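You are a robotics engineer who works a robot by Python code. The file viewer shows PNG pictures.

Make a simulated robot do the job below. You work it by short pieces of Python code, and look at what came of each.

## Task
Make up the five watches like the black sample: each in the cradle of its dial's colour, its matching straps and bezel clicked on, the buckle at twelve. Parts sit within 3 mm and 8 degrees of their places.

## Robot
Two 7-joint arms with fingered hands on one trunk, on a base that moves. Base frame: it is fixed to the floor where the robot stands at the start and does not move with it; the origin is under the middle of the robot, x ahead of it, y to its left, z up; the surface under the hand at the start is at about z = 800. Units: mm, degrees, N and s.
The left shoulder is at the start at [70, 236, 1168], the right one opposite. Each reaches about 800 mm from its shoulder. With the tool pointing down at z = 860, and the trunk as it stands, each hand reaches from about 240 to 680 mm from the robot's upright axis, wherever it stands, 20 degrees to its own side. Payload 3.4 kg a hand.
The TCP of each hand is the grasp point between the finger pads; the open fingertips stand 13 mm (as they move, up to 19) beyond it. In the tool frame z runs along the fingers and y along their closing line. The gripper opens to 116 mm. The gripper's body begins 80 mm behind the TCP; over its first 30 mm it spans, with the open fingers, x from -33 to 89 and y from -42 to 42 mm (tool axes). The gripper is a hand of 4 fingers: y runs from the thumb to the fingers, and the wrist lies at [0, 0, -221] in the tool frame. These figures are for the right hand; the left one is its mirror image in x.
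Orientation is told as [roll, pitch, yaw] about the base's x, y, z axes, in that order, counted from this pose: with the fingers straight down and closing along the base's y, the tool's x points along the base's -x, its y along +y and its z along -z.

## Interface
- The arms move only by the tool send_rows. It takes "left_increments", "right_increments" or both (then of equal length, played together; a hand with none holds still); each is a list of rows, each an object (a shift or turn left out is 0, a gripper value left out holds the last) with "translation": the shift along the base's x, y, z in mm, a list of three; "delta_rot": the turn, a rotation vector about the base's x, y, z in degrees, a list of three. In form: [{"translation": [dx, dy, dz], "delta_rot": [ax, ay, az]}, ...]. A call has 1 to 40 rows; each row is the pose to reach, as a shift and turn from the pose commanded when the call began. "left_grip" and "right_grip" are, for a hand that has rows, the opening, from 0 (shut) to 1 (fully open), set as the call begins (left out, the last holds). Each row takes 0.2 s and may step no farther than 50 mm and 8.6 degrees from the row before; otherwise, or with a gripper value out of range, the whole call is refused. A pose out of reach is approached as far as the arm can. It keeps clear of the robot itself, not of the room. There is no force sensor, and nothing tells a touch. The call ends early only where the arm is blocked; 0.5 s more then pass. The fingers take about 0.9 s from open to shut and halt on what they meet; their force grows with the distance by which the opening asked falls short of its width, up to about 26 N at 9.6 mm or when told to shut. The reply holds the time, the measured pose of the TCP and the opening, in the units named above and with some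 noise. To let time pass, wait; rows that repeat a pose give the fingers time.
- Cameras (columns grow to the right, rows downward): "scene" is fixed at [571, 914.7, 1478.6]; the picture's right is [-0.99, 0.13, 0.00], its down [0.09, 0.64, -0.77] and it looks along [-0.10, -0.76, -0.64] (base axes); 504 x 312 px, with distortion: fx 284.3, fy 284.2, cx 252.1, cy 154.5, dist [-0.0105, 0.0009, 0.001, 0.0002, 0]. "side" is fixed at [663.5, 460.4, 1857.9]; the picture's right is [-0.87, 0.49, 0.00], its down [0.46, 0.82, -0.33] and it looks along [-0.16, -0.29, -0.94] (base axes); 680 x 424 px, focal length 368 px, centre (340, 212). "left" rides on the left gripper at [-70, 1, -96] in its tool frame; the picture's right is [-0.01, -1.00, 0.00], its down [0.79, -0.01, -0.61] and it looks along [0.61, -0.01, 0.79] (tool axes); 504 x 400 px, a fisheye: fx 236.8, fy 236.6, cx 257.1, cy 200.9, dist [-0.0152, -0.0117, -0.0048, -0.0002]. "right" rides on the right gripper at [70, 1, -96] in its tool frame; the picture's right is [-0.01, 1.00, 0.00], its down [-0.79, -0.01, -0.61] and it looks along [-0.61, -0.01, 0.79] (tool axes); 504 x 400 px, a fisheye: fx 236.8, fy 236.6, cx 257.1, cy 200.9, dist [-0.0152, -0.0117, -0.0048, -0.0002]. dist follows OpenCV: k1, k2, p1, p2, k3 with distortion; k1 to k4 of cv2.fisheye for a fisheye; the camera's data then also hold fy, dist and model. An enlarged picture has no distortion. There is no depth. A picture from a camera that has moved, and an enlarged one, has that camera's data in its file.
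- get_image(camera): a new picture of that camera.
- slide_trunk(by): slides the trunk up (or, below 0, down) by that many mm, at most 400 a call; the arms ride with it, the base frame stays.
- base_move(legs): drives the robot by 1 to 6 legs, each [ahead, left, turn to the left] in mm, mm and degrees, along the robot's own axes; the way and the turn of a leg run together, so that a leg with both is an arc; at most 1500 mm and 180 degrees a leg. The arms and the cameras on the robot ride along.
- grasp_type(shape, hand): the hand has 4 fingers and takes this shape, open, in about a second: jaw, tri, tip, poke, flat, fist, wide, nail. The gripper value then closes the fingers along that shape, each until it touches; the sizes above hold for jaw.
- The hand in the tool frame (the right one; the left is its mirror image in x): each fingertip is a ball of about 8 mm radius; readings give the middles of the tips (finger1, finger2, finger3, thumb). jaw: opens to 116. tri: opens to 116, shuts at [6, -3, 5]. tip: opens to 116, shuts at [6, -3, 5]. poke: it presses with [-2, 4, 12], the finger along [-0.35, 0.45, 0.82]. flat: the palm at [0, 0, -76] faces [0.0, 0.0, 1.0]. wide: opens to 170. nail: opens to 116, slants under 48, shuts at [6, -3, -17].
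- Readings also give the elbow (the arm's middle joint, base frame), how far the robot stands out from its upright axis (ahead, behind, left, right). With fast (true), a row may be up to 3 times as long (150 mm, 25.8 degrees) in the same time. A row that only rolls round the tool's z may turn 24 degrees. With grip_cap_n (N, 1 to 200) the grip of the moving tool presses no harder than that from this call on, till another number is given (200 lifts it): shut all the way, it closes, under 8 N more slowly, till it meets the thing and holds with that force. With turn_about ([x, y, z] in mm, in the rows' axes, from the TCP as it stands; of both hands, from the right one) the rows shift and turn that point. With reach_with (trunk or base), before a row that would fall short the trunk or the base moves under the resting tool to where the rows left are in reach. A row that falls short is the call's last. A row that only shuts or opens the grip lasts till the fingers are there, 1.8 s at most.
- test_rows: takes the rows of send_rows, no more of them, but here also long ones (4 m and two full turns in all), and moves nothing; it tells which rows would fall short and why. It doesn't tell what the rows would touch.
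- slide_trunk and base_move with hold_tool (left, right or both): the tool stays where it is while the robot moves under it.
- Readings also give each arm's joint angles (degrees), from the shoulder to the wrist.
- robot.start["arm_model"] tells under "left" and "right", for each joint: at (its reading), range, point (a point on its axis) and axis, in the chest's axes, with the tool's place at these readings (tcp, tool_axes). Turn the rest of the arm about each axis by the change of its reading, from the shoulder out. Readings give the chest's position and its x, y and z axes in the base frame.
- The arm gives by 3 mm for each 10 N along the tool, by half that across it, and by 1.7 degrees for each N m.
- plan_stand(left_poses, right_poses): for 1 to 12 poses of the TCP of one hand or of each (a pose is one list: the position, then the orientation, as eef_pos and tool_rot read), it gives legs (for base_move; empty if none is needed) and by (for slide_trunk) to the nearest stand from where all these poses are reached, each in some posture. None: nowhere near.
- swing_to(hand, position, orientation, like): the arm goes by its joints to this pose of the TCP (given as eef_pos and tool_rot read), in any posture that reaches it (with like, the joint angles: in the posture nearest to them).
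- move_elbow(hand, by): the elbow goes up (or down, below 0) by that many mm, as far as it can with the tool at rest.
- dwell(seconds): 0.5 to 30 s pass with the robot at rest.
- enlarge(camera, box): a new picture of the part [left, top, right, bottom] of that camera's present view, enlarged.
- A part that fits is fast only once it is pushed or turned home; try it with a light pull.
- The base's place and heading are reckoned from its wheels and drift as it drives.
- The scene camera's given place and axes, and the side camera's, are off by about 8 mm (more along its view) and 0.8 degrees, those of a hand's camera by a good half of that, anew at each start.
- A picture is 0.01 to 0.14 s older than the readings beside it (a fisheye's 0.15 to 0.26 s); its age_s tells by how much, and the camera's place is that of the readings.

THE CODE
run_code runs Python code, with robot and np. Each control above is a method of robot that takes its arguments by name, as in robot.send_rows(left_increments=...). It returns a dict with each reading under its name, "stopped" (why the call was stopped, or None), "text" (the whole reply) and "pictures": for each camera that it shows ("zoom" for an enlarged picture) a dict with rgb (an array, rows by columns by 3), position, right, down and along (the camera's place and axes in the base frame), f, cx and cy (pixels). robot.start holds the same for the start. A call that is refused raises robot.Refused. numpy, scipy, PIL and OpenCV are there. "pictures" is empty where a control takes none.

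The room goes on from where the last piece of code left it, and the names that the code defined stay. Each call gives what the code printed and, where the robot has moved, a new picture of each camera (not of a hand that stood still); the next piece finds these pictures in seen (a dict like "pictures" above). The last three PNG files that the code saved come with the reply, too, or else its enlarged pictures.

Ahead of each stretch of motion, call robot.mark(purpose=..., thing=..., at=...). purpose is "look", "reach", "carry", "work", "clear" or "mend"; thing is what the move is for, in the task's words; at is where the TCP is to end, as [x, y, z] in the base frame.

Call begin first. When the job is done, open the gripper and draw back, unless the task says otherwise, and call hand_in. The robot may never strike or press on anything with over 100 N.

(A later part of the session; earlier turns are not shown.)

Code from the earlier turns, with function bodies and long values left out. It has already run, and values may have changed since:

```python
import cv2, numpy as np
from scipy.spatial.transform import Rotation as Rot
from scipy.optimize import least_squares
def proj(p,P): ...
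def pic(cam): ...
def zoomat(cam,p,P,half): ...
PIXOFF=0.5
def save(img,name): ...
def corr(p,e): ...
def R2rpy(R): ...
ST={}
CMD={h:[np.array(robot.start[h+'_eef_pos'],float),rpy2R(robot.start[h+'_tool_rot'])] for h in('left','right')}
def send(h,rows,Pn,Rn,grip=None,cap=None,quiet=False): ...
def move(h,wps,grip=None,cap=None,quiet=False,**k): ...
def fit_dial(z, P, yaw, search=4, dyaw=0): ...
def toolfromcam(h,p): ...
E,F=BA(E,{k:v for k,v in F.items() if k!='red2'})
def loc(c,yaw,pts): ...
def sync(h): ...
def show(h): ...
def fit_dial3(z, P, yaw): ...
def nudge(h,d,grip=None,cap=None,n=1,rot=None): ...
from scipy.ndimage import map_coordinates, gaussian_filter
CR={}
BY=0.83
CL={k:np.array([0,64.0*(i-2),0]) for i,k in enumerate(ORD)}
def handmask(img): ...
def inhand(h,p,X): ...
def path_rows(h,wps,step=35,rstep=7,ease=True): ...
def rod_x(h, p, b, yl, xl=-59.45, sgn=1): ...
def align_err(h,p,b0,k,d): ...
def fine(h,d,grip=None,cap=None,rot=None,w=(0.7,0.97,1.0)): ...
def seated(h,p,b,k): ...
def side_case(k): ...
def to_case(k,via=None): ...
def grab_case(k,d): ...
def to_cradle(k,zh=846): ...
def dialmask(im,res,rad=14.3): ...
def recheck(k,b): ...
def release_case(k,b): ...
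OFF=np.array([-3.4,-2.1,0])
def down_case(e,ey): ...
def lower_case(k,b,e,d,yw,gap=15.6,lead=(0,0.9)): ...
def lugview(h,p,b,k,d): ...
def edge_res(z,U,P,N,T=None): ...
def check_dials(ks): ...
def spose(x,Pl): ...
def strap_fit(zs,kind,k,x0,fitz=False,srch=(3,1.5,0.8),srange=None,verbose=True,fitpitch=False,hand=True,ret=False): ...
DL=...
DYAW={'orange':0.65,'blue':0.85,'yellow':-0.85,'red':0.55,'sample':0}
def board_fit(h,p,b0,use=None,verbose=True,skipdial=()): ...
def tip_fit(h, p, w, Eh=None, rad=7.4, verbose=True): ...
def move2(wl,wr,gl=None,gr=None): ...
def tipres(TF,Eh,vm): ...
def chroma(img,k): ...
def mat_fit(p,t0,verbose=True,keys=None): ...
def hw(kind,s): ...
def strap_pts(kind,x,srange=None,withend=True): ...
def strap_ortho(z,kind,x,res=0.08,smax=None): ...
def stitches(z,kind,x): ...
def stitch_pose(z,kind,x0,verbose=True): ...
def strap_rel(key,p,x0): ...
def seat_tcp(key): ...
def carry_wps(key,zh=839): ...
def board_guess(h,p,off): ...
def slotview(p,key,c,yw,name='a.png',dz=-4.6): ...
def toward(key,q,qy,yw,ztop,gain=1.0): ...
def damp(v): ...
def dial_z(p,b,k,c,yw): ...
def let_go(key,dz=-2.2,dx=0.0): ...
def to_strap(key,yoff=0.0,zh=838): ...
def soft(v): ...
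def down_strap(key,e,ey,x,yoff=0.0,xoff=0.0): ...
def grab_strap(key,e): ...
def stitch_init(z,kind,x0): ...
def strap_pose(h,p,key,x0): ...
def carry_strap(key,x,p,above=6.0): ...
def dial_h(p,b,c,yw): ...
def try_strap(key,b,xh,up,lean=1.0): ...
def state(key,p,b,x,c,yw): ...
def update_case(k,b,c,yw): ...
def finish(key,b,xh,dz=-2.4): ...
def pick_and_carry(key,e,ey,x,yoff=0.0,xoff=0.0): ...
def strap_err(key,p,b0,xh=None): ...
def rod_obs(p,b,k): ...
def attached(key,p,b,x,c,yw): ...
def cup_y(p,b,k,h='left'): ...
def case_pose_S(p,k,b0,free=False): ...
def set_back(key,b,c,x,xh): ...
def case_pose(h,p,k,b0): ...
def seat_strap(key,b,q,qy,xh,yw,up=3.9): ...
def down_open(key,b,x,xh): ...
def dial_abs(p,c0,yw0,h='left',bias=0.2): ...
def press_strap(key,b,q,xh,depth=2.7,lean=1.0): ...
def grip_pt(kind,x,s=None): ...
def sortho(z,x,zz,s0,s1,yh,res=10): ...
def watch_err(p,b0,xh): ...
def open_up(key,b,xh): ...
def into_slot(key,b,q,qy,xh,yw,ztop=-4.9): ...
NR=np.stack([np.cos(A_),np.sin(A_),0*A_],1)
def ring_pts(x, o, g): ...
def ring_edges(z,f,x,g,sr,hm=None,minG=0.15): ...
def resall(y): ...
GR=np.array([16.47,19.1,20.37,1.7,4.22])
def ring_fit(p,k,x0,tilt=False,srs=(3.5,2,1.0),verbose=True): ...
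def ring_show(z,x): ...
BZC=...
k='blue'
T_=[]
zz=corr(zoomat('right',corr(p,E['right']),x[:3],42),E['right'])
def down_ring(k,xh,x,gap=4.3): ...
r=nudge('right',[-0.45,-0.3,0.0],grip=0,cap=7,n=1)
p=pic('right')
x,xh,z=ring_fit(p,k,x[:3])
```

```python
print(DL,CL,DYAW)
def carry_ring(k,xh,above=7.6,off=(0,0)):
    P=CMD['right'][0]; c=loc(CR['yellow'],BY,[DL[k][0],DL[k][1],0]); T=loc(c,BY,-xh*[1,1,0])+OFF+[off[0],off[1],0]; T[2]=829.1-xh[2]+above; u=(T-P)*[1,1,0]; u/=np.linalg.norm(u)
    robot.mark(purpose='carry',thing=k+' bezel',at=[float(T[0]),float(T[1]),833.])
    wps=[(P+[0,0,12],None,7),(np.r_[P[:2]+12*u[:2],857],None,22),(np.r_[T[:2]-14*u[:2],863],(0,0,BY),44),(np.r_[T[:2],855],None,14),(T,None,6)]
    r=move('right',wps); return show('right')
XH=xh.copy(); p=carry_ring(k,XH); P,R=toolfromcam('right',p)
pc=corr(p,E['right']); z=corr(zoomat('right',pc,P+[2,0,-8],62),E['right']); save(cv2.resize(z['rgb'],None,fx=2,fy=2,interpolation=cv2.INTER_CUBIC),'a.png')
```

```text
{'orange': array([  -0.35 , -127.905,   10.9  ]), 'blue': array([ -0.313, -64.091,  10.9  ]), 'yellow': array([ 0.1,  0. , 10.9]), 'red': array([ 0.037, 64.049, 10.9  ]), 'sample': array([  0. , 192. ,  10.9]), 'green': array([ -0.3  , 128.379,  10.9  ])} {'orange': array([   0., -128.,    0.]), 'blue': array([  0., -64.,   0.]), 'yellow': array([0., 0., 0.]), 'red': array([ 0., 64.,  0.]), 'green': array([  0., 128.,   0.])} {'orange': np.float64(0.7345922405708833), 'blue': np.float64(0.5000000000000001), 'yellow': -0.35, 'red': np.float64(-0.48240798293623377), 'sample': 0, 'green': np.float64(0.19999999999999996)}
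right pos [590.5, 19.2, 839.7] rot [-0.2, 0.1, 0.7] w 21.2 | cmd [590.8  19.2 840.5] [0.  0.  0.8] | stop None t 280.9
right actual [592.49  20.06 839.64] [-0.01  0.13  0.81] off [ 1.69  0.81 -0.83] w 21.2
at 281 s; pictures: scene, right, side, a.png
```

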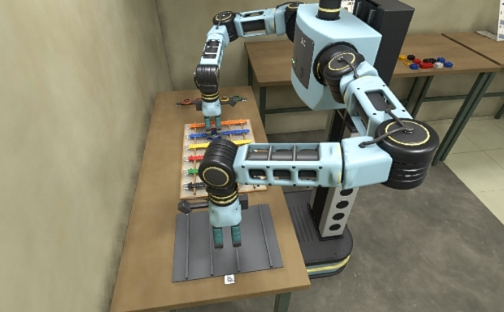

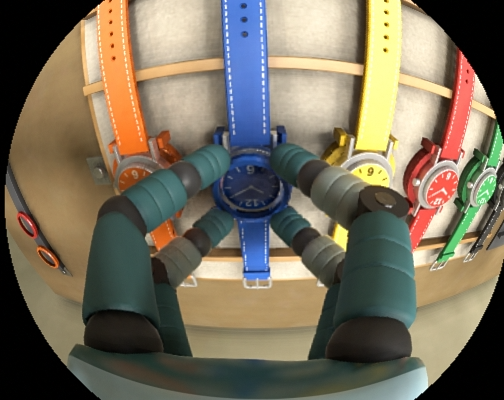

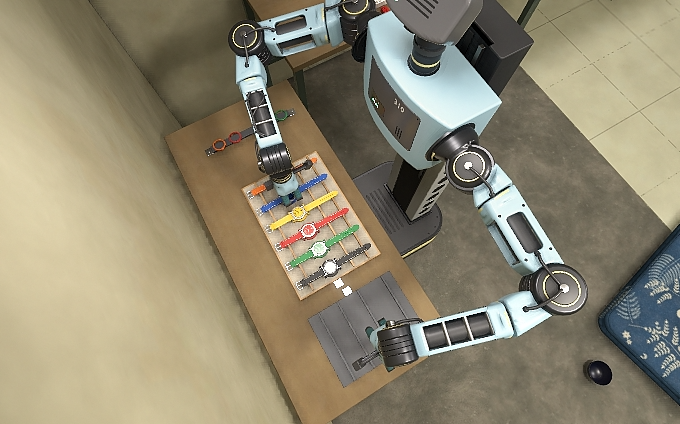

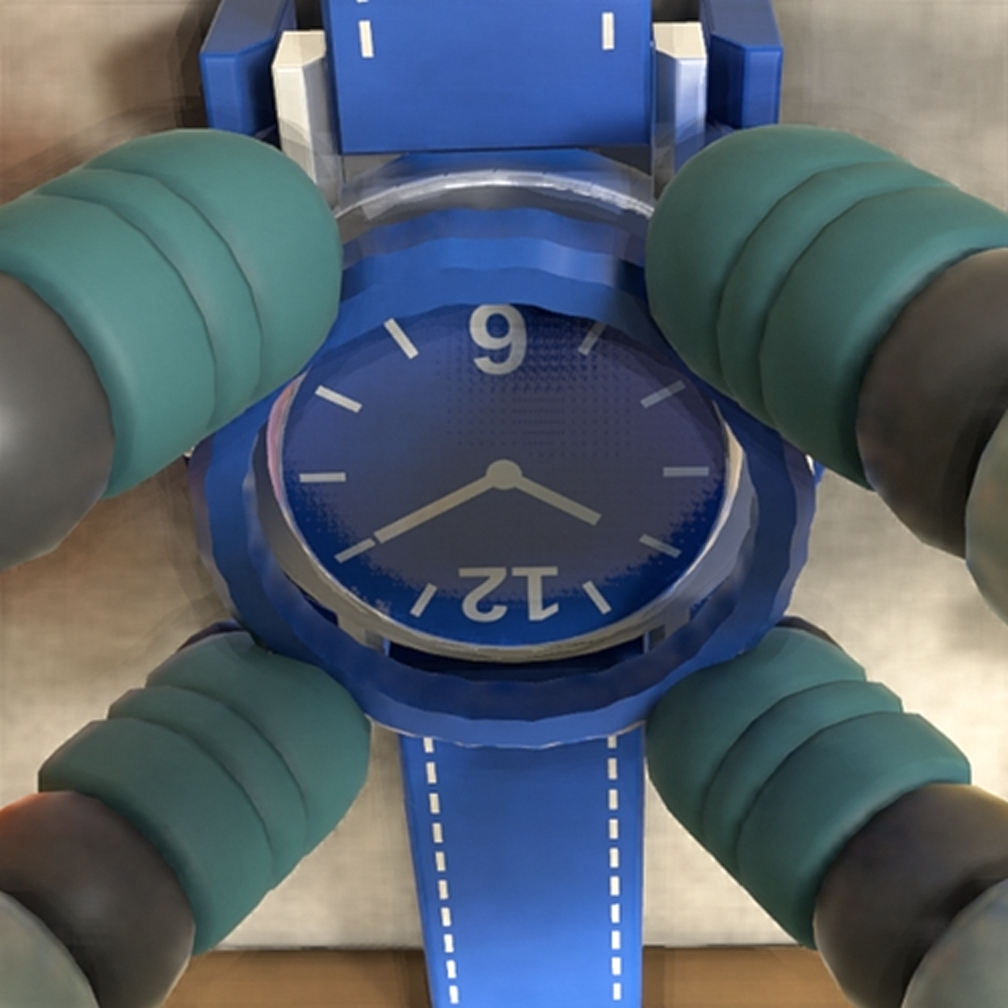

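```python
def watch_pose(p,k,c0,yaw):
    pc=corr(p,E['right']); x0=np.r_[loc(c0,yaw,[-20.95,0,-4.96]),yaw,0,0]
    z=corr(zoomat('right',pc,spose(x0,[-26,0,0]),82),E['right']); x1=stitch_init(z,'L',x0)
    if x1 is None: save(z['rgb'],'fail.png'); raise RuntimeError('strap not found')
    x,n=stitch_pose(z,'L',x1); c=spose(x,[20.95,0,4.96])
    zd=corr(zoomat('right',pc,c,50),E['right']); Q,y,sc=fit_dial3(zd,c,x[3]-0.5); Q2,_,_=fit_dial(zd,c,y,search=2)
    print('dial from strap',c.round(2),'| own fit at that height',(Q2-c).round(2),'size says dz',round(Q[2]-c[2],2),'score',round(sc,2))
    return x,c,Q2,zd
def ring_world(p,XH):
    P,R=toolfromcam('right',p); return np.r_[loc(P,R2rpy(R)[2],XH),0,0]
c0=loc(CR['blue'],BY,[0,0,10.5])+OFF+(P-CMD['right'][0])*0.8
xw,c,Q,zd=watch_pose(p,k,c0,BY+DYAW[k]); xr=ring_world(p,XH); print('ring from dial',(xr[:3]-c).round(2),(xr[:3]-Q).round(2))
im=ring_show(zd,xr); save(cv2.resize(im,None,fx=2,fy=2,interpolation=cv2.INTER_CUBIC),'a.png')
```

```text
stitch L [571.93  19.45 824.72   2.15  -0.07  -0.07] n 38 first 0 rms 0.025
dial from strap [592.86  20.24 829.71] | own fit at that height [-0.09 -0.31  0.  ] size says dz -0.71 score 0.91
ring from dial [-0.49  0.05  6.16] [-0.4   0.36  6.16]
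at 281 s; pictures: a.png
```

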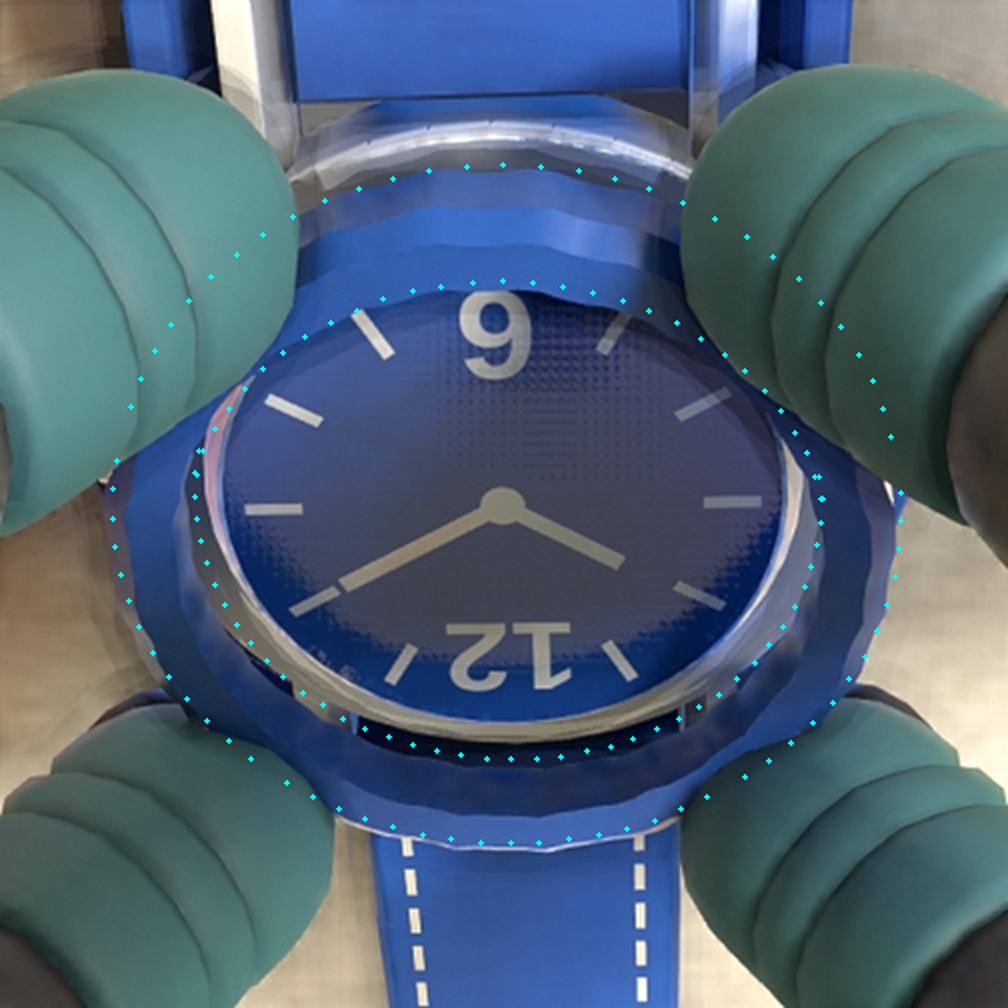

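```python
def circ_edges(x,o,g):
    # all visible edge circles of the ring: points, normals, kinds
    ri,rt,ro,hc,H=g; R=Rot.from_euler('xy',[x[4],x[3]],degrees=True); ol=R.inv().apply(o-x[:3]); t=NR@ol; Ps=[];Ns=[];ty=[]
    for i,(r,zz,m) in enumerate([(ri,0,np.ones(len(t),bool)),(ri,-H,t<-25),(ro,-H,t>45),(ro,-hc,t>45),(rt,0,t>-200)]):
        Ps.append(NR[m]*r+[0,0,zz]);Ns.append(NR[m]);ty.append(np.full(m.sum(),i))
    return x[:3]+R.apply(np.vstack(Ps)),R.apply(np.vstack(Ns)),np.concatenate(ty)
def ring_grad(z,x0,g=None,tilt=True,verbose=True):
    g=GR if g is None else g; o=np.array(z['position']); im=np.log(z['rgb'].astype(np.float32)+25); im=gaussian_filter(im,(0.9,0.9,0)); hm=cv2.dilate(handmask(z['rgb']).astype(np.uint8),np.ones((11,11),np.uint8)); x=np.array(x0,float)
    for sr in(1.0,0.7,0.5):
        P,N,ty=circ_edges(x,o,g); s=np.arange(-sr-0.2,sr+0.2+1e-6,0.04); uv=proj(z,P[:,None]+N[:,None]*s[None,:,None])-PIXOFF
        v=np.stack([map_coordinates(im[...,c],[uv[...,1],uv[...,0]],order=1,mode='nearest') for c in range(3)],-1); G=np.linalg.norm(v[:,10:]-v[:,:-10],axis=-1); j=G.argmax(1)
        U=uv[np.arange(len(P)),j+5]+PIXOFF; ij=np.clip(U.astype(int),0,503); ok=(G.max(1)>0.09)&(j>0)&(j<G.shape[1]-1)&(hm[ij[:,1],ij[:,0]]==0)
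        R0=Rot.from_euler('xy',[x[4],x[3]],degrees=True); Pl=R0.inv().apply(P-x[:3]); Nl=R0.inv().apply(N)
        def res(y):
            R=Rot.from_euler('xy',[y[4],y[3]],degrees=True); return np.r_[edge_res(z,U,y[:3]+R.apply(Pl),R.apply(Nl))[ok],(y[3:]-x0[3:])*(0.4 if tilt else 10)]
        r=least_squares(res,x,loss='cauchy',f_scale=0.15); x=r.x
    f=r.fun[:-2]
    if verbose: print('  ring by edges',(x-x0).round(2),[(int((np.abs(f[ty[ok]==i])<0.3).sum()),round(float(np.median(f[ty[ok]==i])),2)) for i in range(5) if (ty[ok]==i).any()])
    return x
xg=ring_grad(zd,xr); ring_grad(zd,xr,tilt=False)
print('on the rail, before the grip:'); ring_grad(zz,np.r_[595.6,-253.8,814.2,0,0]); ring_grad(zz,np.r_[595.6,-253.8,814.2,0,0],tilt=False)
def edge_show(z,x):
    im=cv2.resize(z['rgb'],None,fx=2,fy=2,interpolation=cv2.INTER_CUBIC); P,N,ty=circ_edges(x,np.array(z['position']),GR)
    for (u,v),t in zip(proj(z,P[::2]),ty[::2]): cv2.circle(im,(int(2*u),int(2*v)),1,[(0,255,255),(255,255,0),(255,255,0),(255,0,255),(255,255,255)][t],-1)
    return im
save(edge_show(zd,xg),'a.png')
```

```text
ring by edges [ 0.46 -0.43  0.24 -0.09  1.08] [(110, 0.06), (45, -0.02), (7, 0.33), (10, -0.28), (75, -0.05)]
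  ring by edges [ 0.56 -0.33  0.16 -0.    0.  ] [(107, 0.03), (45, -0.0), (6, 0.34), (13, -0.23), (67, -0.06)]
on the rail, before the grip:
  ring by edges [-0.05 -0.06 -0.07  0.22 -0.23] [(135, 0.01), (36, 0.02), (32, 0.17), (16, -0.33), (67, -0.01)]
  ring by edges [ 0.06 -0.07 -0.26  0.   -0.  ] [(133, 0.01), (34, 0.02), (30, 0.17), (16, -0.35), (71, -0.03)]
at 281 s; pictures: a.png
```

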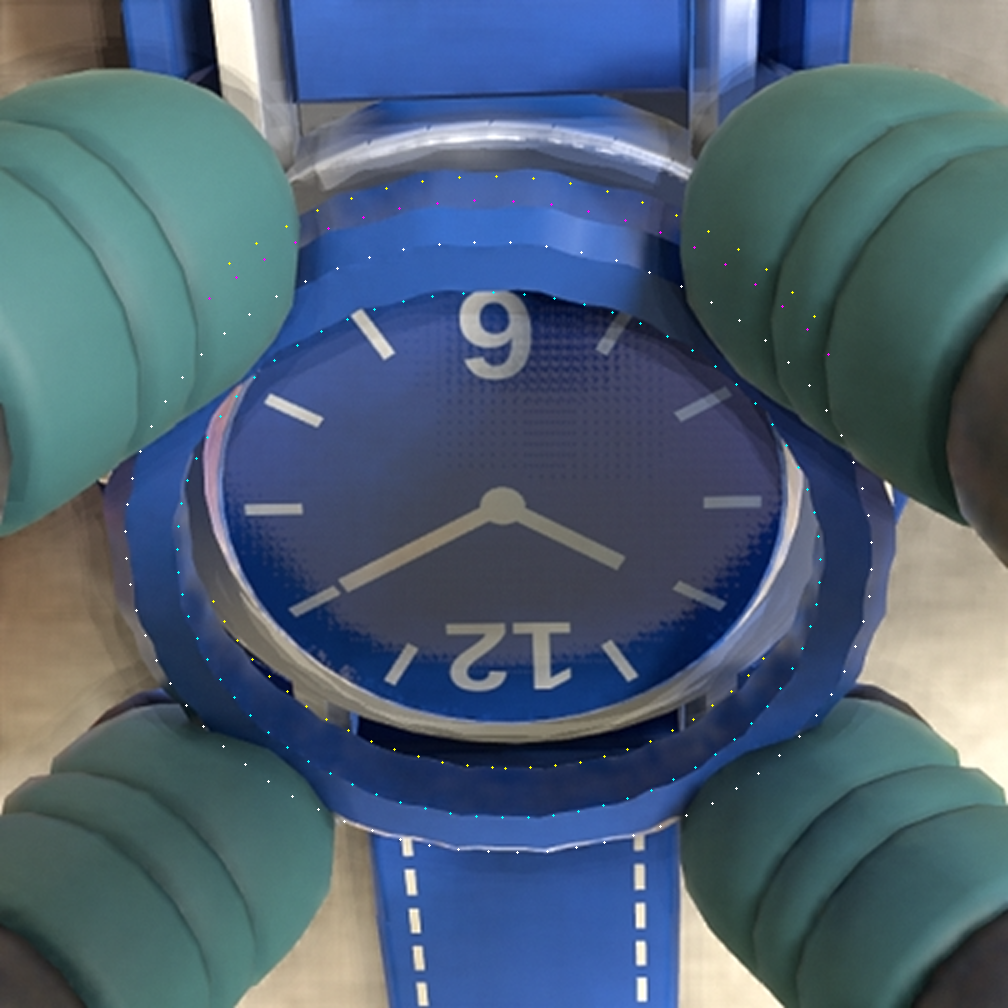

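```python
GR=np.array([16.47,19.08,20.47,2.2,4.25])
def ring_err(p,k,c0,yaw,XH,name='a.png',dial=None):
    P,R=toolfromcam('right',p); xw,c,Q,zd=watch_pose(p,k,c0,yaw); xr=ring_world(p,XH); xg=ring_grad(zd,xr); 
    if np.abs(xg[:3]-xr[:3]).max()>0.55: xg=ring_grad(zd,xg)
    cc=np.r_[(c[0]+Q[0])/2,(c[1]+2*Q[1])/3,c[2]]; e=xg[:3]-cc; XH=inhand('right',p,xg[:3]); save(edge_show(zd,xg),name)
    print('RING from dial',e.round(2),'tilt',xg[3:].round(1),'in hand',XH.round(2),'| dial from TCP',(cc-P).round(2)); return e,XH,cc-P,xw
def ring_step(k,d,rel,yaw,XH,w=(0.6,0.97,1.0),name='a.png',exp=None,**kw):
    r=fine('right',d,w=w,**kw); p=show('right'); P,R=toolfromcam('right',p)
    return ring_err(p,k,P+rel-np.array(d if exp is None else exp),yaw,XH,name)+(p,)
XH=inhand('right',p,xg[:3]); rel=np.r_[Q[:2],c[2]]-P; yawk=xw[3]
robot.mark(purpose='work',thing='blue bezel',at=[590.8,19.2,831.5])
e,XH,rel,xw,p=ring_step(k,[0,0,-2.3],rel,yawk,XH)
```

```text
right pos [590.4, 19.3, 837.0] rot [-0.2, 0.1, 0.7] w 21.1 | cmd [590.8  19.2 838.2] [0.  0.  0.8] | stop None t 281.9
right actual [592.56  18.7  837.66] [0.01 0.03 0.73] off [ 1.76 -0.55 -0.52] w 21.1
stitch L [571.37  18.76 824.98   2.08  -0.11   0.08] n 36 first 0 rms 0.019
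dial from strap [592.29  19.51 829.98] | own fit at that height [-0.1  -0.33  0.  ] size says dz -1.02 score 0.92
  ring by edges [-0.11 -0.02 -0.09  0.14  1.6 ] [(106, -0.01), (36, 0.02), (13, 0.18), (3, -0.3), (71, -0.04)]
RING from dial [ 0.55 -0.8   4.05] tilt [0.1 1.6] in hand [ 0.23 -0.22 -3.63] | dial from TCP [-0.32  0.59 -7.68]
at 282 s; pictures: scene, side, a.png
```

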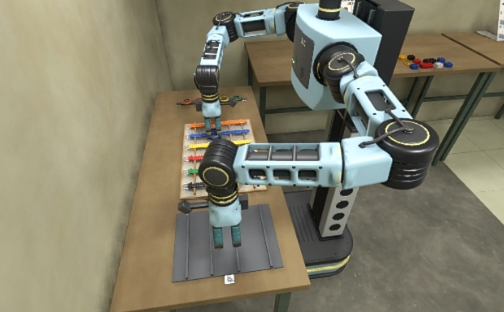

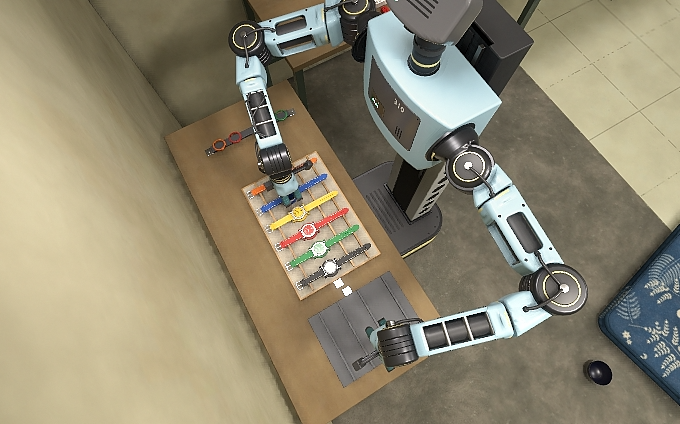

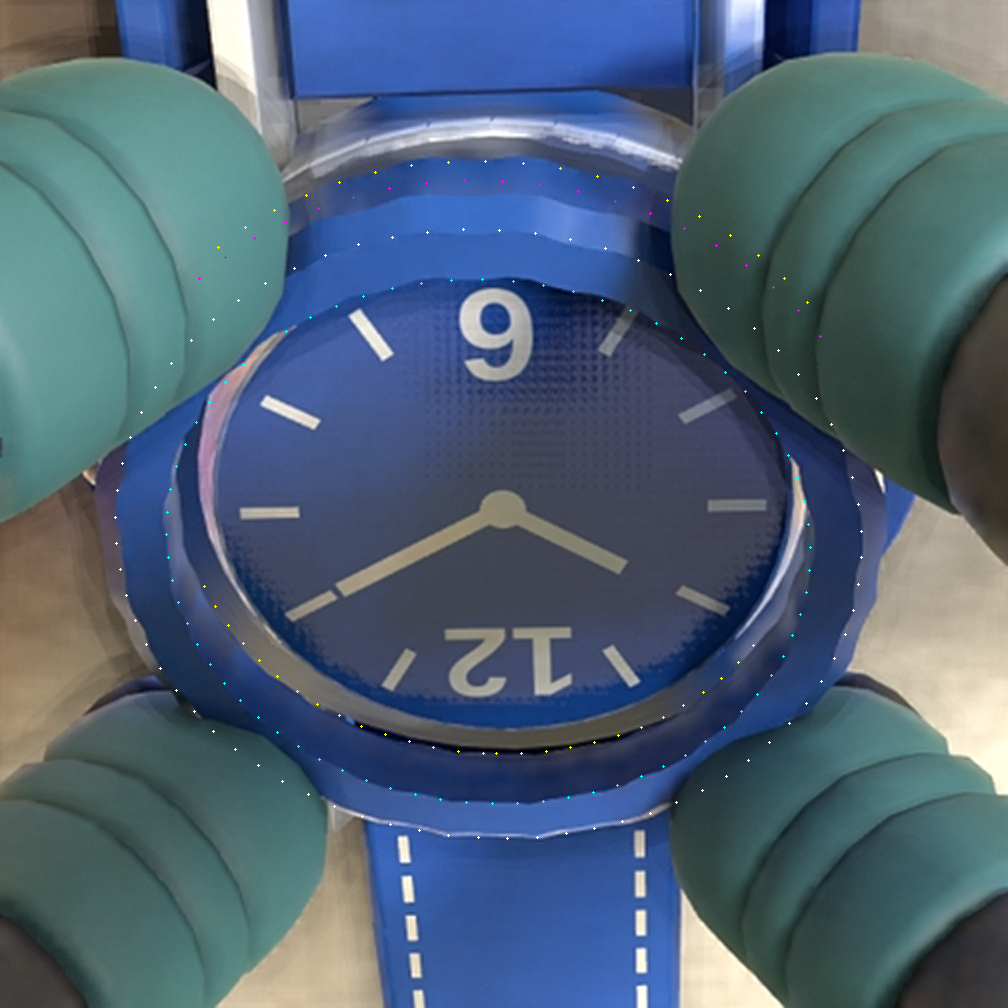

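```python
def ring_rows(k,v,dz,rel,yaw,XH,prof=((0.9,0.1),(1,0.5),(1,0.95),(1,1)),name='a.png',exp=None,**kw):
    rows=[{'translation':[float(v[0]*a),float(v[1]*a),float(dz*f)]} for a,f in prof]; d=np.array(rows[-1]['translation'])
    r=send('right',rows,CMD['right'][0]+d,CMD['right'][1],**kw); p=show('right'); P,R=toolfromcam('right',p)
    return ring_err(p,k,P+rel-np.array(d if exp is None else exp),yaw,XH,name)+(p,)
e,XH,rel,xw,p=ring_rows(k,[-0.35,0.6],-2.6,rel,yawk,XH)
```

```text
right pos [591.4, 20.1, 832.9] rot [-0.2, 0.1, 0.7] w 22.0 | cmd [590.5  19.8 835.6] [0.  0.  0.8] | stop None t 283.3
right actual [591.57  19.23 834.62] [-0.16  0.14  0.73] off [ 1.11 -0.62 -0.96] w 22.0
stitch L [570.67  18.39 824.78   1.99   0.1   -0.11] n 36 first 0 rms 0.019
dial from strap [591.62  19.13 829.71] | own fit at that height [-0.05 -0.28  0.  ] size says dz -0.27 score 0.99
  ring by edges [ 0.84  0.2  -0.65  0.79  0.16] [(100, -0.01), (20, 0.2), (0, 0.48), (17, -0.13), (58, 0.03)]
  ring by edges [ 0.88  0.15 -1.36 -1.24  0.26] [(114, -0.01), (18, 0.17), (3, 0.07), (17, -0.11), (49, 0.06)]
RING from dial [ 1.92  0.42 -0.73] tilt [-0.4  0.4] in hand [ 1.95  0.11 -5.64] | dial from TCP [ 0.02 -0.29 -4.91]
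at 283 s; pictures: scene, side, a.png
```

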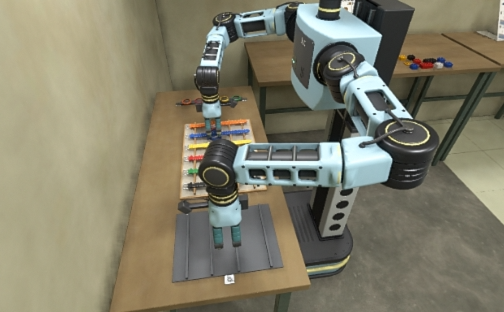

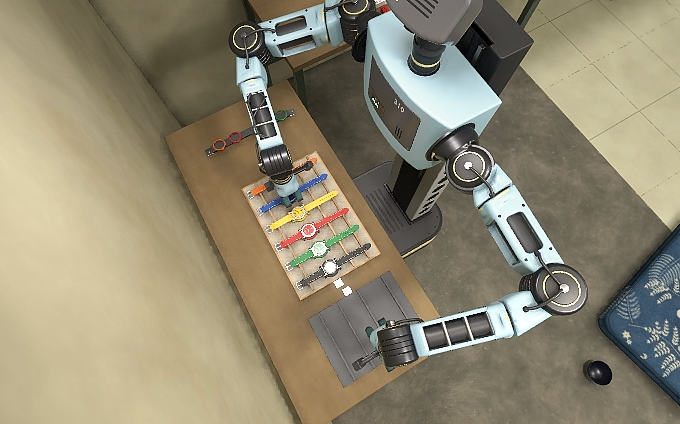

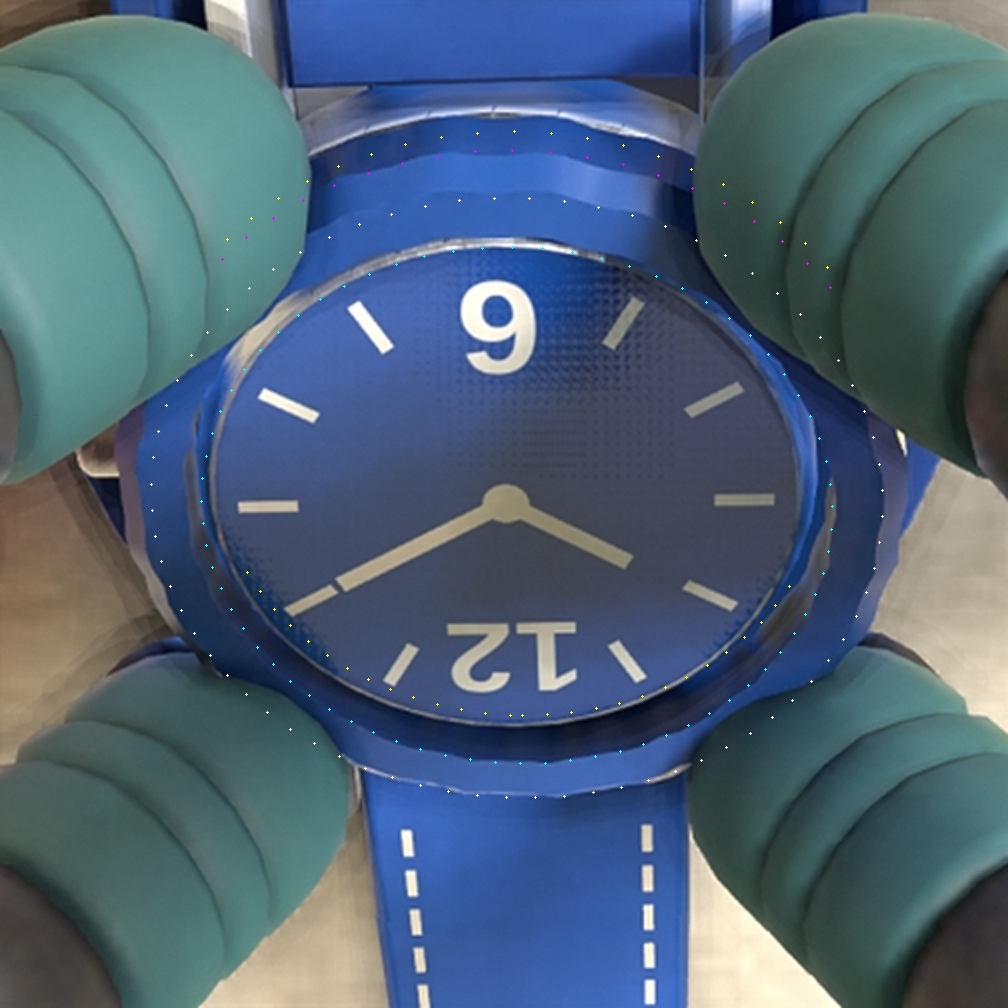

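```python
XH=np.array([0.23,-0.22,-3.63])
def ring_height(z,Q,z0=0.5,verbose=True):
    # the ring taken as concentric with the dial: height, pitch and roll from its outer edges
    o=np.array(z['position']); im=gaussian_filter(np.log(z['rgb'].astype(np.float32)+25),(0.9,0.9,0)); hm=cv2.dilate(handmask(z['rgb']).astype(np.uint8),np.ones((11,11),np.uint8)); hs=np.arange(-1.5,4.6,0.1); S=[]
    for h in hs:
        x=np.r_[Q[:2],Q[2]+h,0,0]; P,N,ty=circ_edges(x,o,GR); m=(ty>=2)|((ty==0)&(N[:,0]>0.5)); m&=np.abs(N[:,0])>0.75; P=P[m];N=N[m]; a=proj(z,P+N*0.22)-PIXOFF;b_=proj(z,P-N*0.22)-PIXOFF; ij=np.clip(a.astype(int),0,503); ok=hm[ij[:,1],ij[:,0]]==0
        G=np.linalg.norm(np.stack([map_coordinates(im[...,c],[a[:,1],a[:,0]],order=1)-map_coordinates(im[...,c],[b_[:,1],b_[:,0]],order=1) for c in range(3)],-1),axis=-1); G=np.minimum(G,0.35)*ok
        S.append([G[N[:,0]<0].sum(),G[N[:,0]>0].sum()])
    S=gaussian_filter(np.array(S),(1.5,0)); h=hs[S.sum(1).argmax()]
    if verbose: print('  ring top over dial',round(h,2),'(six side',round(hs[S[:,0].argmax()],2),'twelve side',round(hs[S[:,1].argmax()],2),')')
    return h
def ring_on(p,k,c0,yaw,name='a.png'):
    P,R=toolfromcam('right',p); xw,c,Q,zd=watch_pose(p,k,c0,yaw); h=ring_height(zd,Q); save(edge_show(zd,np.r_[Q[:2],Q[2]+h,0,0]),name); print('  dial from TCP',(Q-P).round(2),'pitch',round(xw[4],2)); return h,Q-P,xw
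P,R=toolfromcam('right',p); ring_on(p,k,P+rel,yawk)
r=fine('right',[0,0,-3.6],w=(0.3,0.7,0.97,1.0),grip=0,cap=16); p=show('right'); P,R=toolfromcam('right',p)
h,rel,xw=ring_on(p,k,P+rel+[0,0,1.5],yawk); print(r['right_fingertips'])
```

```text
stitch L [570.67  18.4  824.77   1.99   0.03  -0.29] n 36 first 0 rms 0.018
dial from strap [591.61  19.15 829.72] | own fit at that height [-0.04 -0.3   0.  ] size says dz -0.27 score 0.99
  ring top over dial -1.5 (six side -1.5 twelve side -1.5 )
  dial from TCP [-0.   -0.38 -4.91] pitch 0.03
right pos [591.3, 21.3, 836.2] rot [-0.1, -0.1, 0.5] w 19.7 | cmd [590.5  19.8 832. ] [0.  0.  0.8] | stop None t 284.3
right actual [592.05  22.08 837.49] [ 0.05 -0.15  0.58] off [1.59 2.23 5.51] w 19.7
stitch L [570.76  21.34 825.35   1.44  -0.07   0.11] n 36 first 0 rms 0.019
dial from strap [591.7   21.86 830.33] | own fit at that height [-0.03 -0.27  0.  ] size says dz -0.37 score 0.92
  ring top over dial -1.5 (six side -1.2 twelve side -1.5 )
  dial from TCP [-0.39 -0.49 -7.16] pitch -0.07
[[18.5, 11.7, 3.0], [-19.6, 12.6, 2.1], [-18.7, -14.2, 3.3], [18.8, -13.5, 2.2]]
at 284 s; pictures: scene, side, a.png
```

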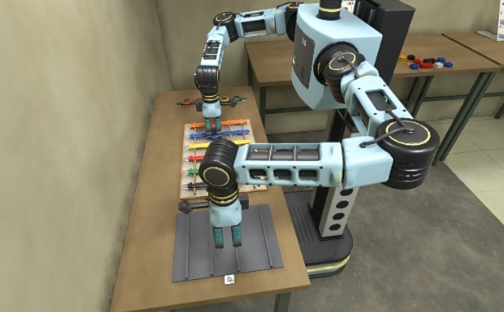

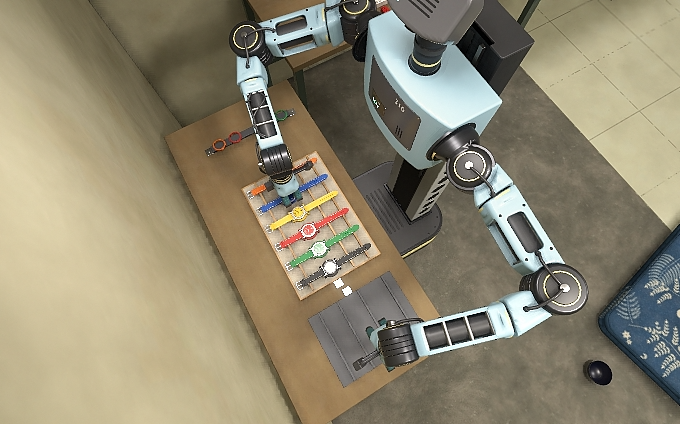

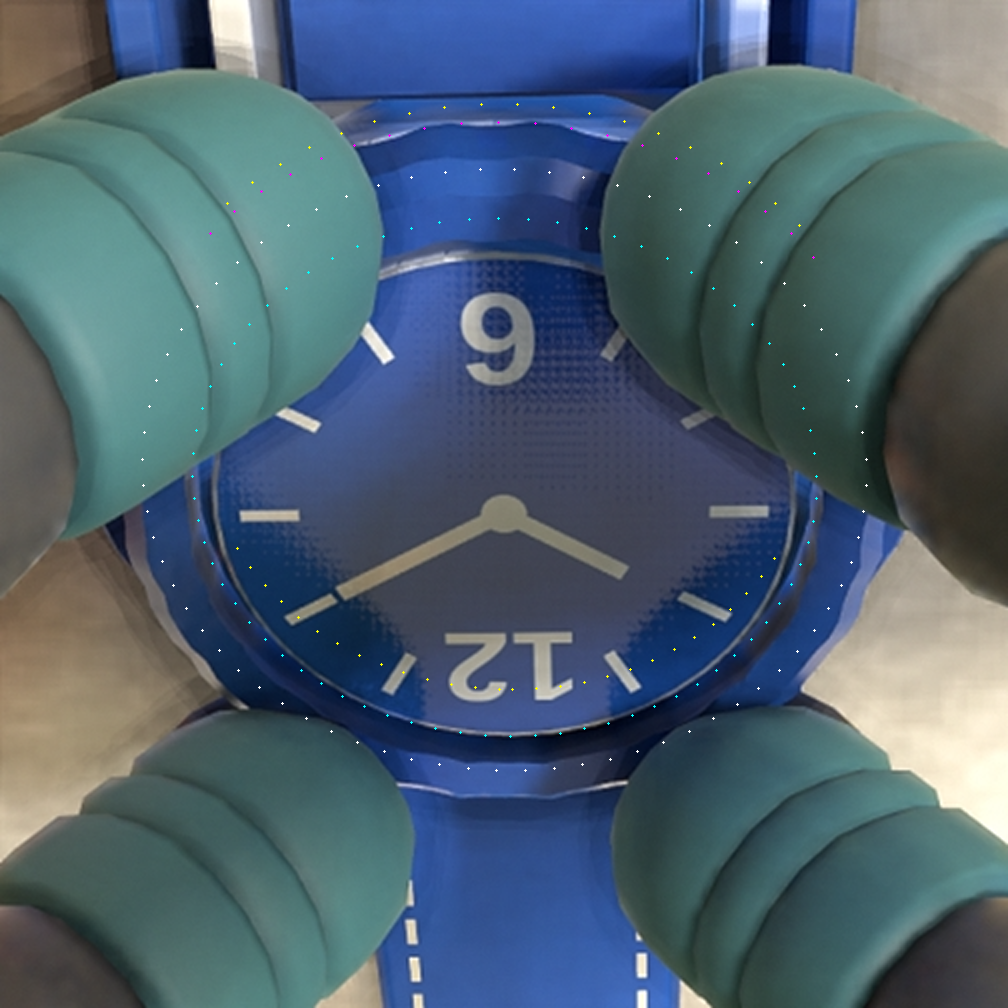

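```python
ZPRESS=None
r=fine('right',[0,0,3.0],w=(0.9,1.0),grip=31,cap=7); p=show('right'); P,R=toolfromcam('right',p)
xw,c,Q,zd=watch_pose(p,k,P+[0,-0.3,-4.4],yawk); print('dial from TCP',(Q-P).round(2),r['right_fingertips'])
for h0 in(0,0.6,1.2): xg=ring_grad(zd,np.r_[Q[:2],Q[2]+h0,0,0],tilt=False); print((xg[:3]-Q).round(2))
save(edge_show(zd,np.r_[Q[:2],Q[2]+0.6,0,0]),'a.png'); ZBLUE=(zd,Q.copy())
```

```text
right pos [591.1, 19.6, 835.3] rot [0.0, 0.1, 0.7] w 34.4 | cmd [590.5  19.8 835. ] [0.  0.  0.8] | stop None t 285.3
right actual [589.97  19.22 835.3 ] [-0.12  0.08  0.75] off [-0.49 -0.63  0.33] w 34.4
stitch L [569.53  18.77 824.9    1.53   0.08   0.04] n 36 first 0 rms 0.018
dial from strap [590.48  19.32 829.83] | own fit at that height [-0.08 -0.33  0.  ] size says dz -0.31 score 0.99
dial from TCP [ 0.44 -0.23 -5.47] [[19.7, 24.7, 4.8], [-19.2, 26.5, 5.3], [-18.9, -26.0, 5.2], [19.0, -24.6, 5.1]]
  ring by edges [ 0.59 -0.04  0.19  0.    0.  ] [(99, -0.08), (8, 0.29), (28, 0.18), (1, -0.41), (98, -0.01)]
[ 0.59 -0.04  0.19]
  ring by edges [ 0.64 -0.05 -0.46  0.    0.  ] [(96, -0.08), (7, 0.32), (25, 0.2), (1, -0.41), (98, 0.0)]
[ 0.64 -0.05  0.14]
  ring by edges [ 0.62 -0.04 -1.04  0.    0.  ] [(93, -0.09), (8, 0.3), (26, 0.2), (1, -0.43), (98, 0.01)]
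[ 0.62 -0.04  0.16]
at 285 s; pictures: scene, right, side, a.png
```

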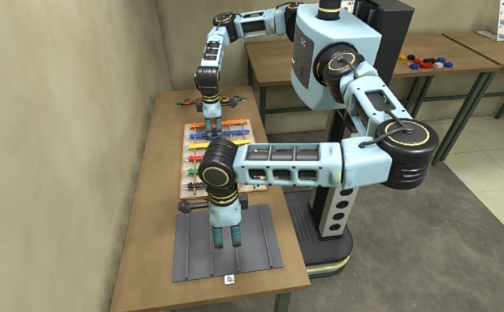

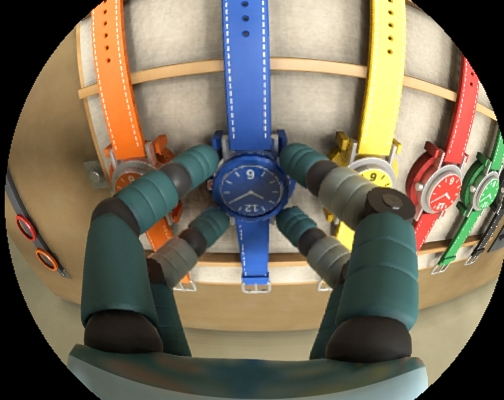

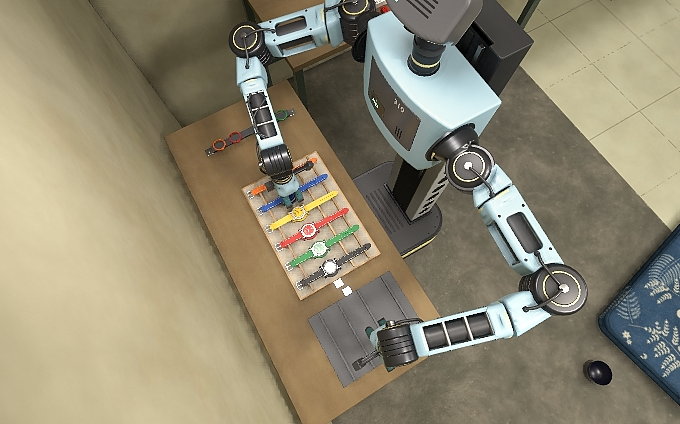

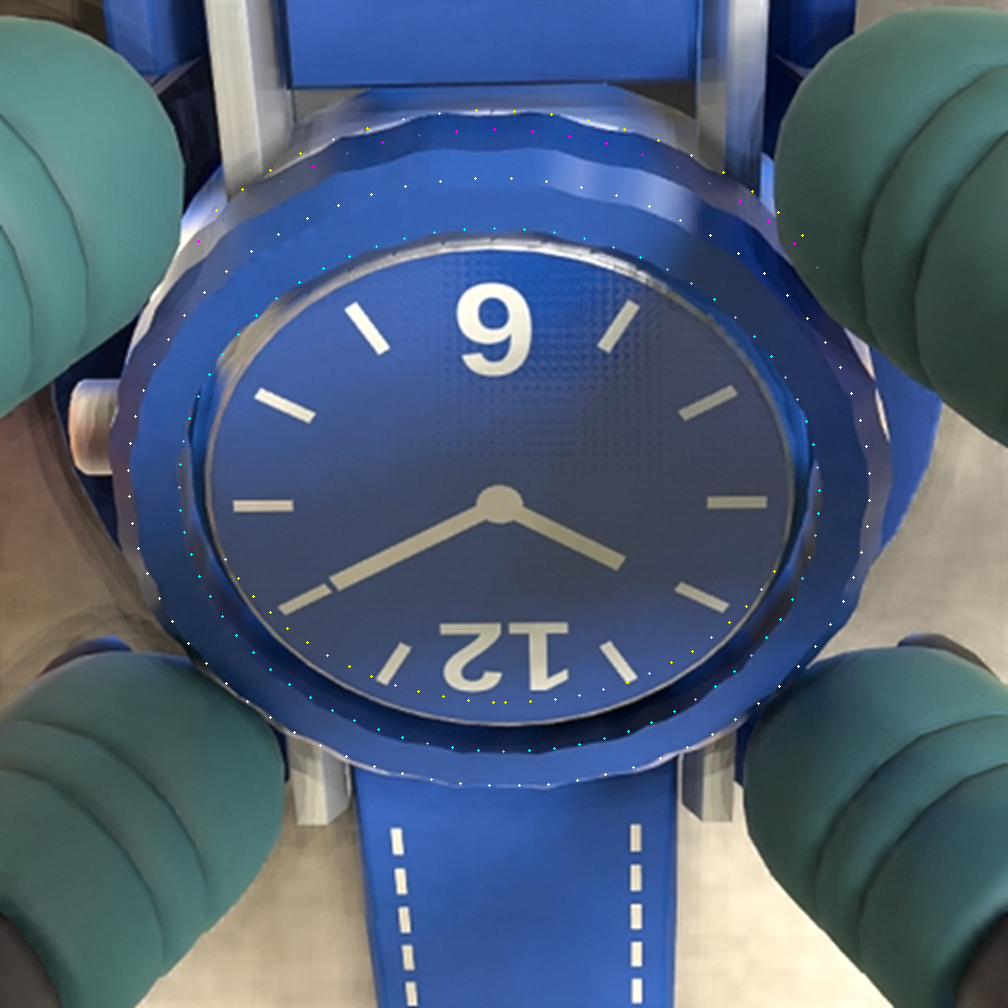

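```python
r=fine('right',[0.2,-0.1,-1.2],w=(1.0,1.0),grip=0,cap=6); print(r['right_fingertips']); p=pic('right'); P,R=toolfromcam('right',p)
xw,c,Q,zd=watch_pose(p,k,P+[0,-0.3,-4.4],yawk); rel=Q-P; print('dial from TCP',rel.round(2)); xg=ring_grad(zd,np.r_[Q[:2],Q[2]+0.9,0,0],tilt=False); print((xg[:3]-Q).round(2)); save(edge_show(zd,np.r_[Q[:2],Q[2]+0.9,0,0]),'a.png')
def board_z(p,k):
    # the board's height under the camera, from the other watches' long straps
    P,R=toolfromcam('right',p); pc=corr(p,E['right']); out=[]
    for kk,Pl in DL.items():
        dy=Pl[1]-DL[k][1]
        if not 50<abs(dy)<80 or kk=='sample': continue
        c0=loc(P+rel*[1,1,0]+[0,0,ZREL[0]],BY,[0,dy,0]); x0=np.r_[loc(c0,BY+DYAW[kk]+0.6,[-20.95,0,-4.96]),BY+DYAW[kk]+0.6,0,0]
        z=corr(zoomat('right',pc,spose(x0,[-38,0,0]),75),E['right']); x1=stitch_init(z,'L',x0)
        if x1 is None: continue
        x,n=stitch_pose(z,'L',x1); out.append(spose(x,[-35,0,0])[2])
    return out
ZREL=[rel[2]]; z0=board_z(p,k); own0=spose(xw,[-35,0,0])[2]; print('neighbours',np.round(np.array(z0)-own0,2))
```

```text
right pos [591.6, 20.6, 831.8] rot [-0.1, 0.1, 0.8] w 20.8 | cmd [590.7  19.7 833.8] [0.  0.  0.8] | stop None t 286.3
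[[19.2, 17.3, 3.8], [-19.9, 18.5, 3.5], [-18.4, -18.2, 5.1], [18.5, -16.8, 3.4]]
stitch L [571.54  19.59 824.81   1.54   0.03  -0.12] n 36 first 0 rms 0.017
dial from strap [592.49  20.16 829.76] | own fit at that height [-0.12 -0.34  0.  ] size says dz -0.41 score 0.99
dial from TCP [-0.15  0.13 -4.33]
  ring by edges [ 0.86 -0.05 -1.01  0.    0.  ] [(91, -0.08), (10, 0.28), (13, 0.29), (0, -0.34), (84, -0.0)]
[ 0.86 -0.05 -0.11]
stitch L [573.46 -45.07 824.9    2.44   0.05  -0.02] n 56 first 0 rms 0.017
stitch L [571.58  83.35 824.81   0.99  -0.01  -0.13] n 56 first 0 rms 0.02
neighbours [ 0.1  -0.03]
at 286 s; pictures: scene, right, side, a.png
```

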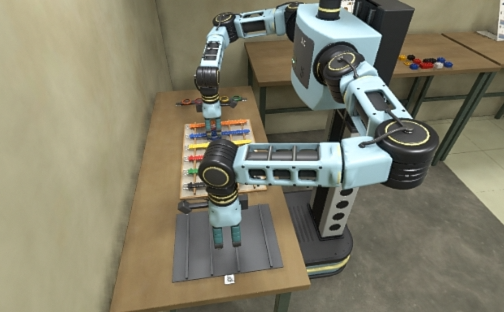

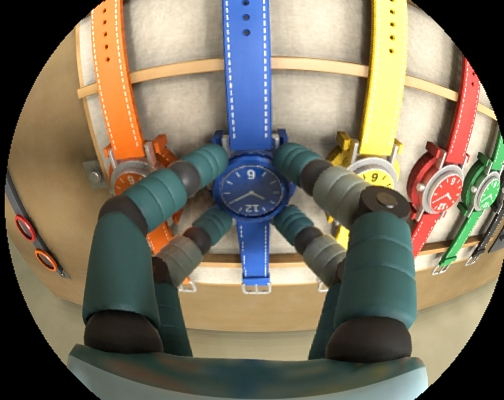

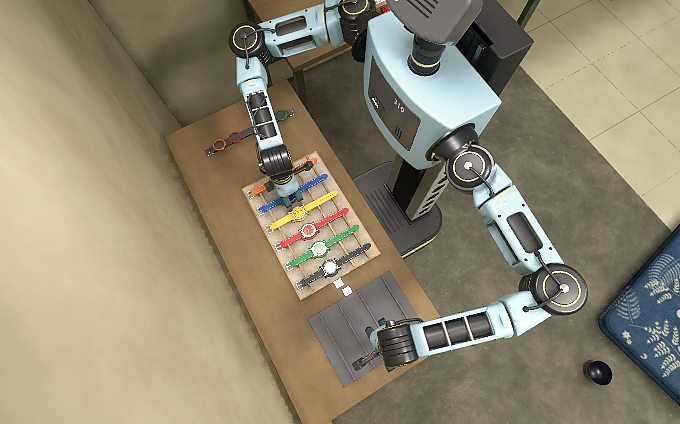

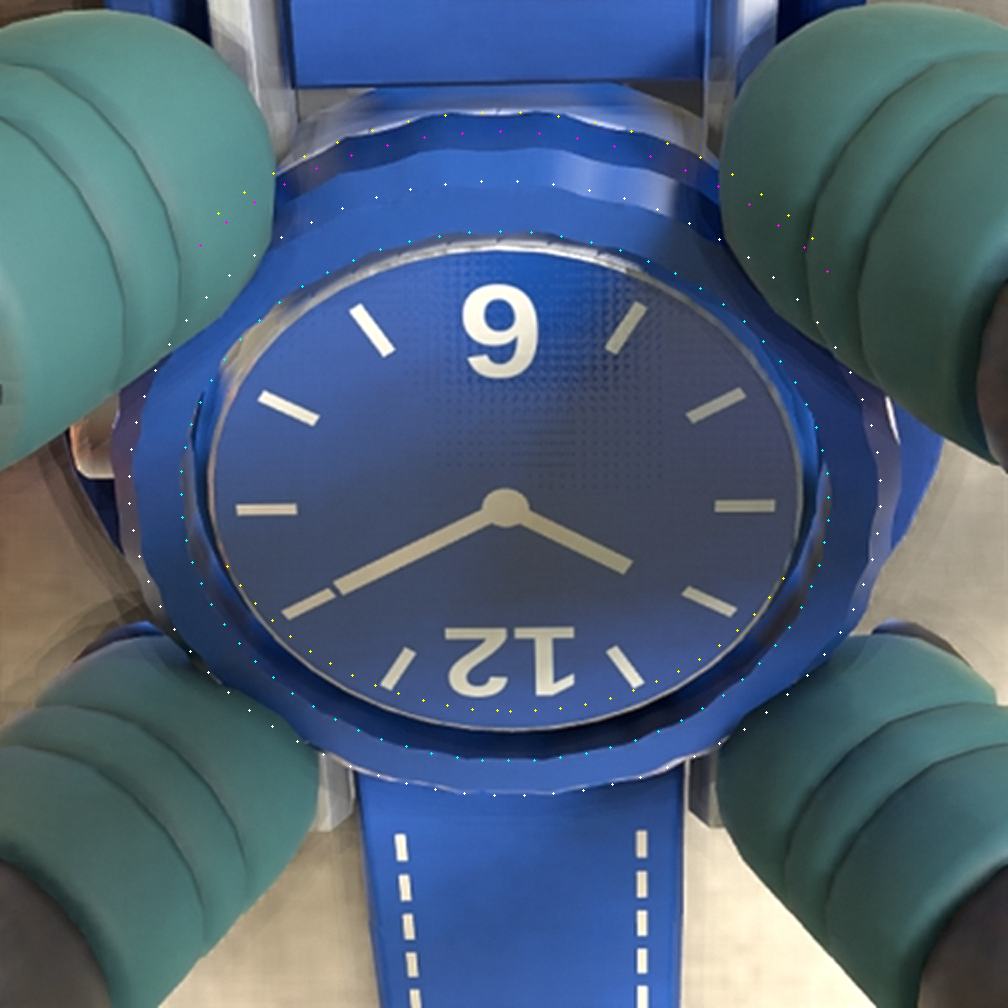

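```python
def lifted(p,k,rel,yaw,name='b.png'):
    P,R=toolfromcam('right',p); xw,c,Q,zd=watch_pose(p,k,P+rel,yaw); pc=corr(p,E['right']); out=[]
    for kk,Pl in DL.items():
        dy=Pl[1]-DL[k][1]
        if not 50<abs(dy)<80: continue
        y=BY+DYAW[kk]+0.6; c0=loc(np.r_[Q[:2],Q[2]-0.6],BY,[0,dy,0]); x0=np.r_[loc(c0,y,[-20.95,0,-4.96]),y,0,0]
        z=corr(zoomat('right',pc,spose(x0,[-38,0,0]),75),E['right'])
        try:
            x1=stitch_init(z,'L',x0); x,n=stitch_pose(z,'L',x1); out.append((spose(x,[-35,0,0])[2],x[4]))
        except Exception as ex: print(kk,'no fit')
    zb=np.mean([o[0] for o in out]); pb=np.mean([o[1] for o in out])
    xg=ring_grad(zd,np.r_[Q[:2],Q[2]+0.9,0,0],tilt=False,verbose=False); d=xg[:3]-Q; save(edge_show(zd,np.r_[Q[:2],Q[2]+0.9,0,0]),name)
    rise=spose(xw,[-35,0,0])[2]-zb-56*np.radians(xw[4]-pb)
    print('WATCH rose',round(rise,2),'pitch',round(xw[4]-pb,2),'| ring top over dial',round(d[2]+d[0]/0.75,2),'y',round(d[1],2),'| dial from TCP',(Q-P).round(2)); return rise,Q-P,xw
r=fine('right',[0,0,2.6],w=(0.5,0.9,1.0,1.0)); p=show('right'); rise,rel,xw=lifted(p,k,rel-[0,0,0.6],yawk)
```

```text
right pos [590.6, 19.1, 835.3] rot [0.0, 0.1, 0.8] w 21.7 | cmd [590.7  19.7 836.4] [0.  0.  0.8] | stop None t 287.3
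right actual [592.1   19.55 835.83] [-0.07  0.06  0.71] off [ 1.44 -0.2  -0.55] w 21.7
stitch L [571.02  19.33 827.25   1.7   -0.25  -0.46] n 36 first 0 rms 0.021
dial from strap [591.94  19.99 832.3 ] | own fit at that height [-0.13 -0.32  0.  ] size says dz -0.18 score 0.99
stitch L [573.34 -45.1  825.     2.38  -0.03  -0.09] n 56 first 0 rms 0.021
stitch L [574.96  83.35 824.85   0.94  -0.11  -0.2 ] n 54 first 1 rms 0.022
WATCH rose 2.38 pitch -0.17 | ring top over dial 1.02 y -0.08 | dial from TCP [-0.3   0.12 -3.53]
at 287 s; pictures: scene, side, b.png
```

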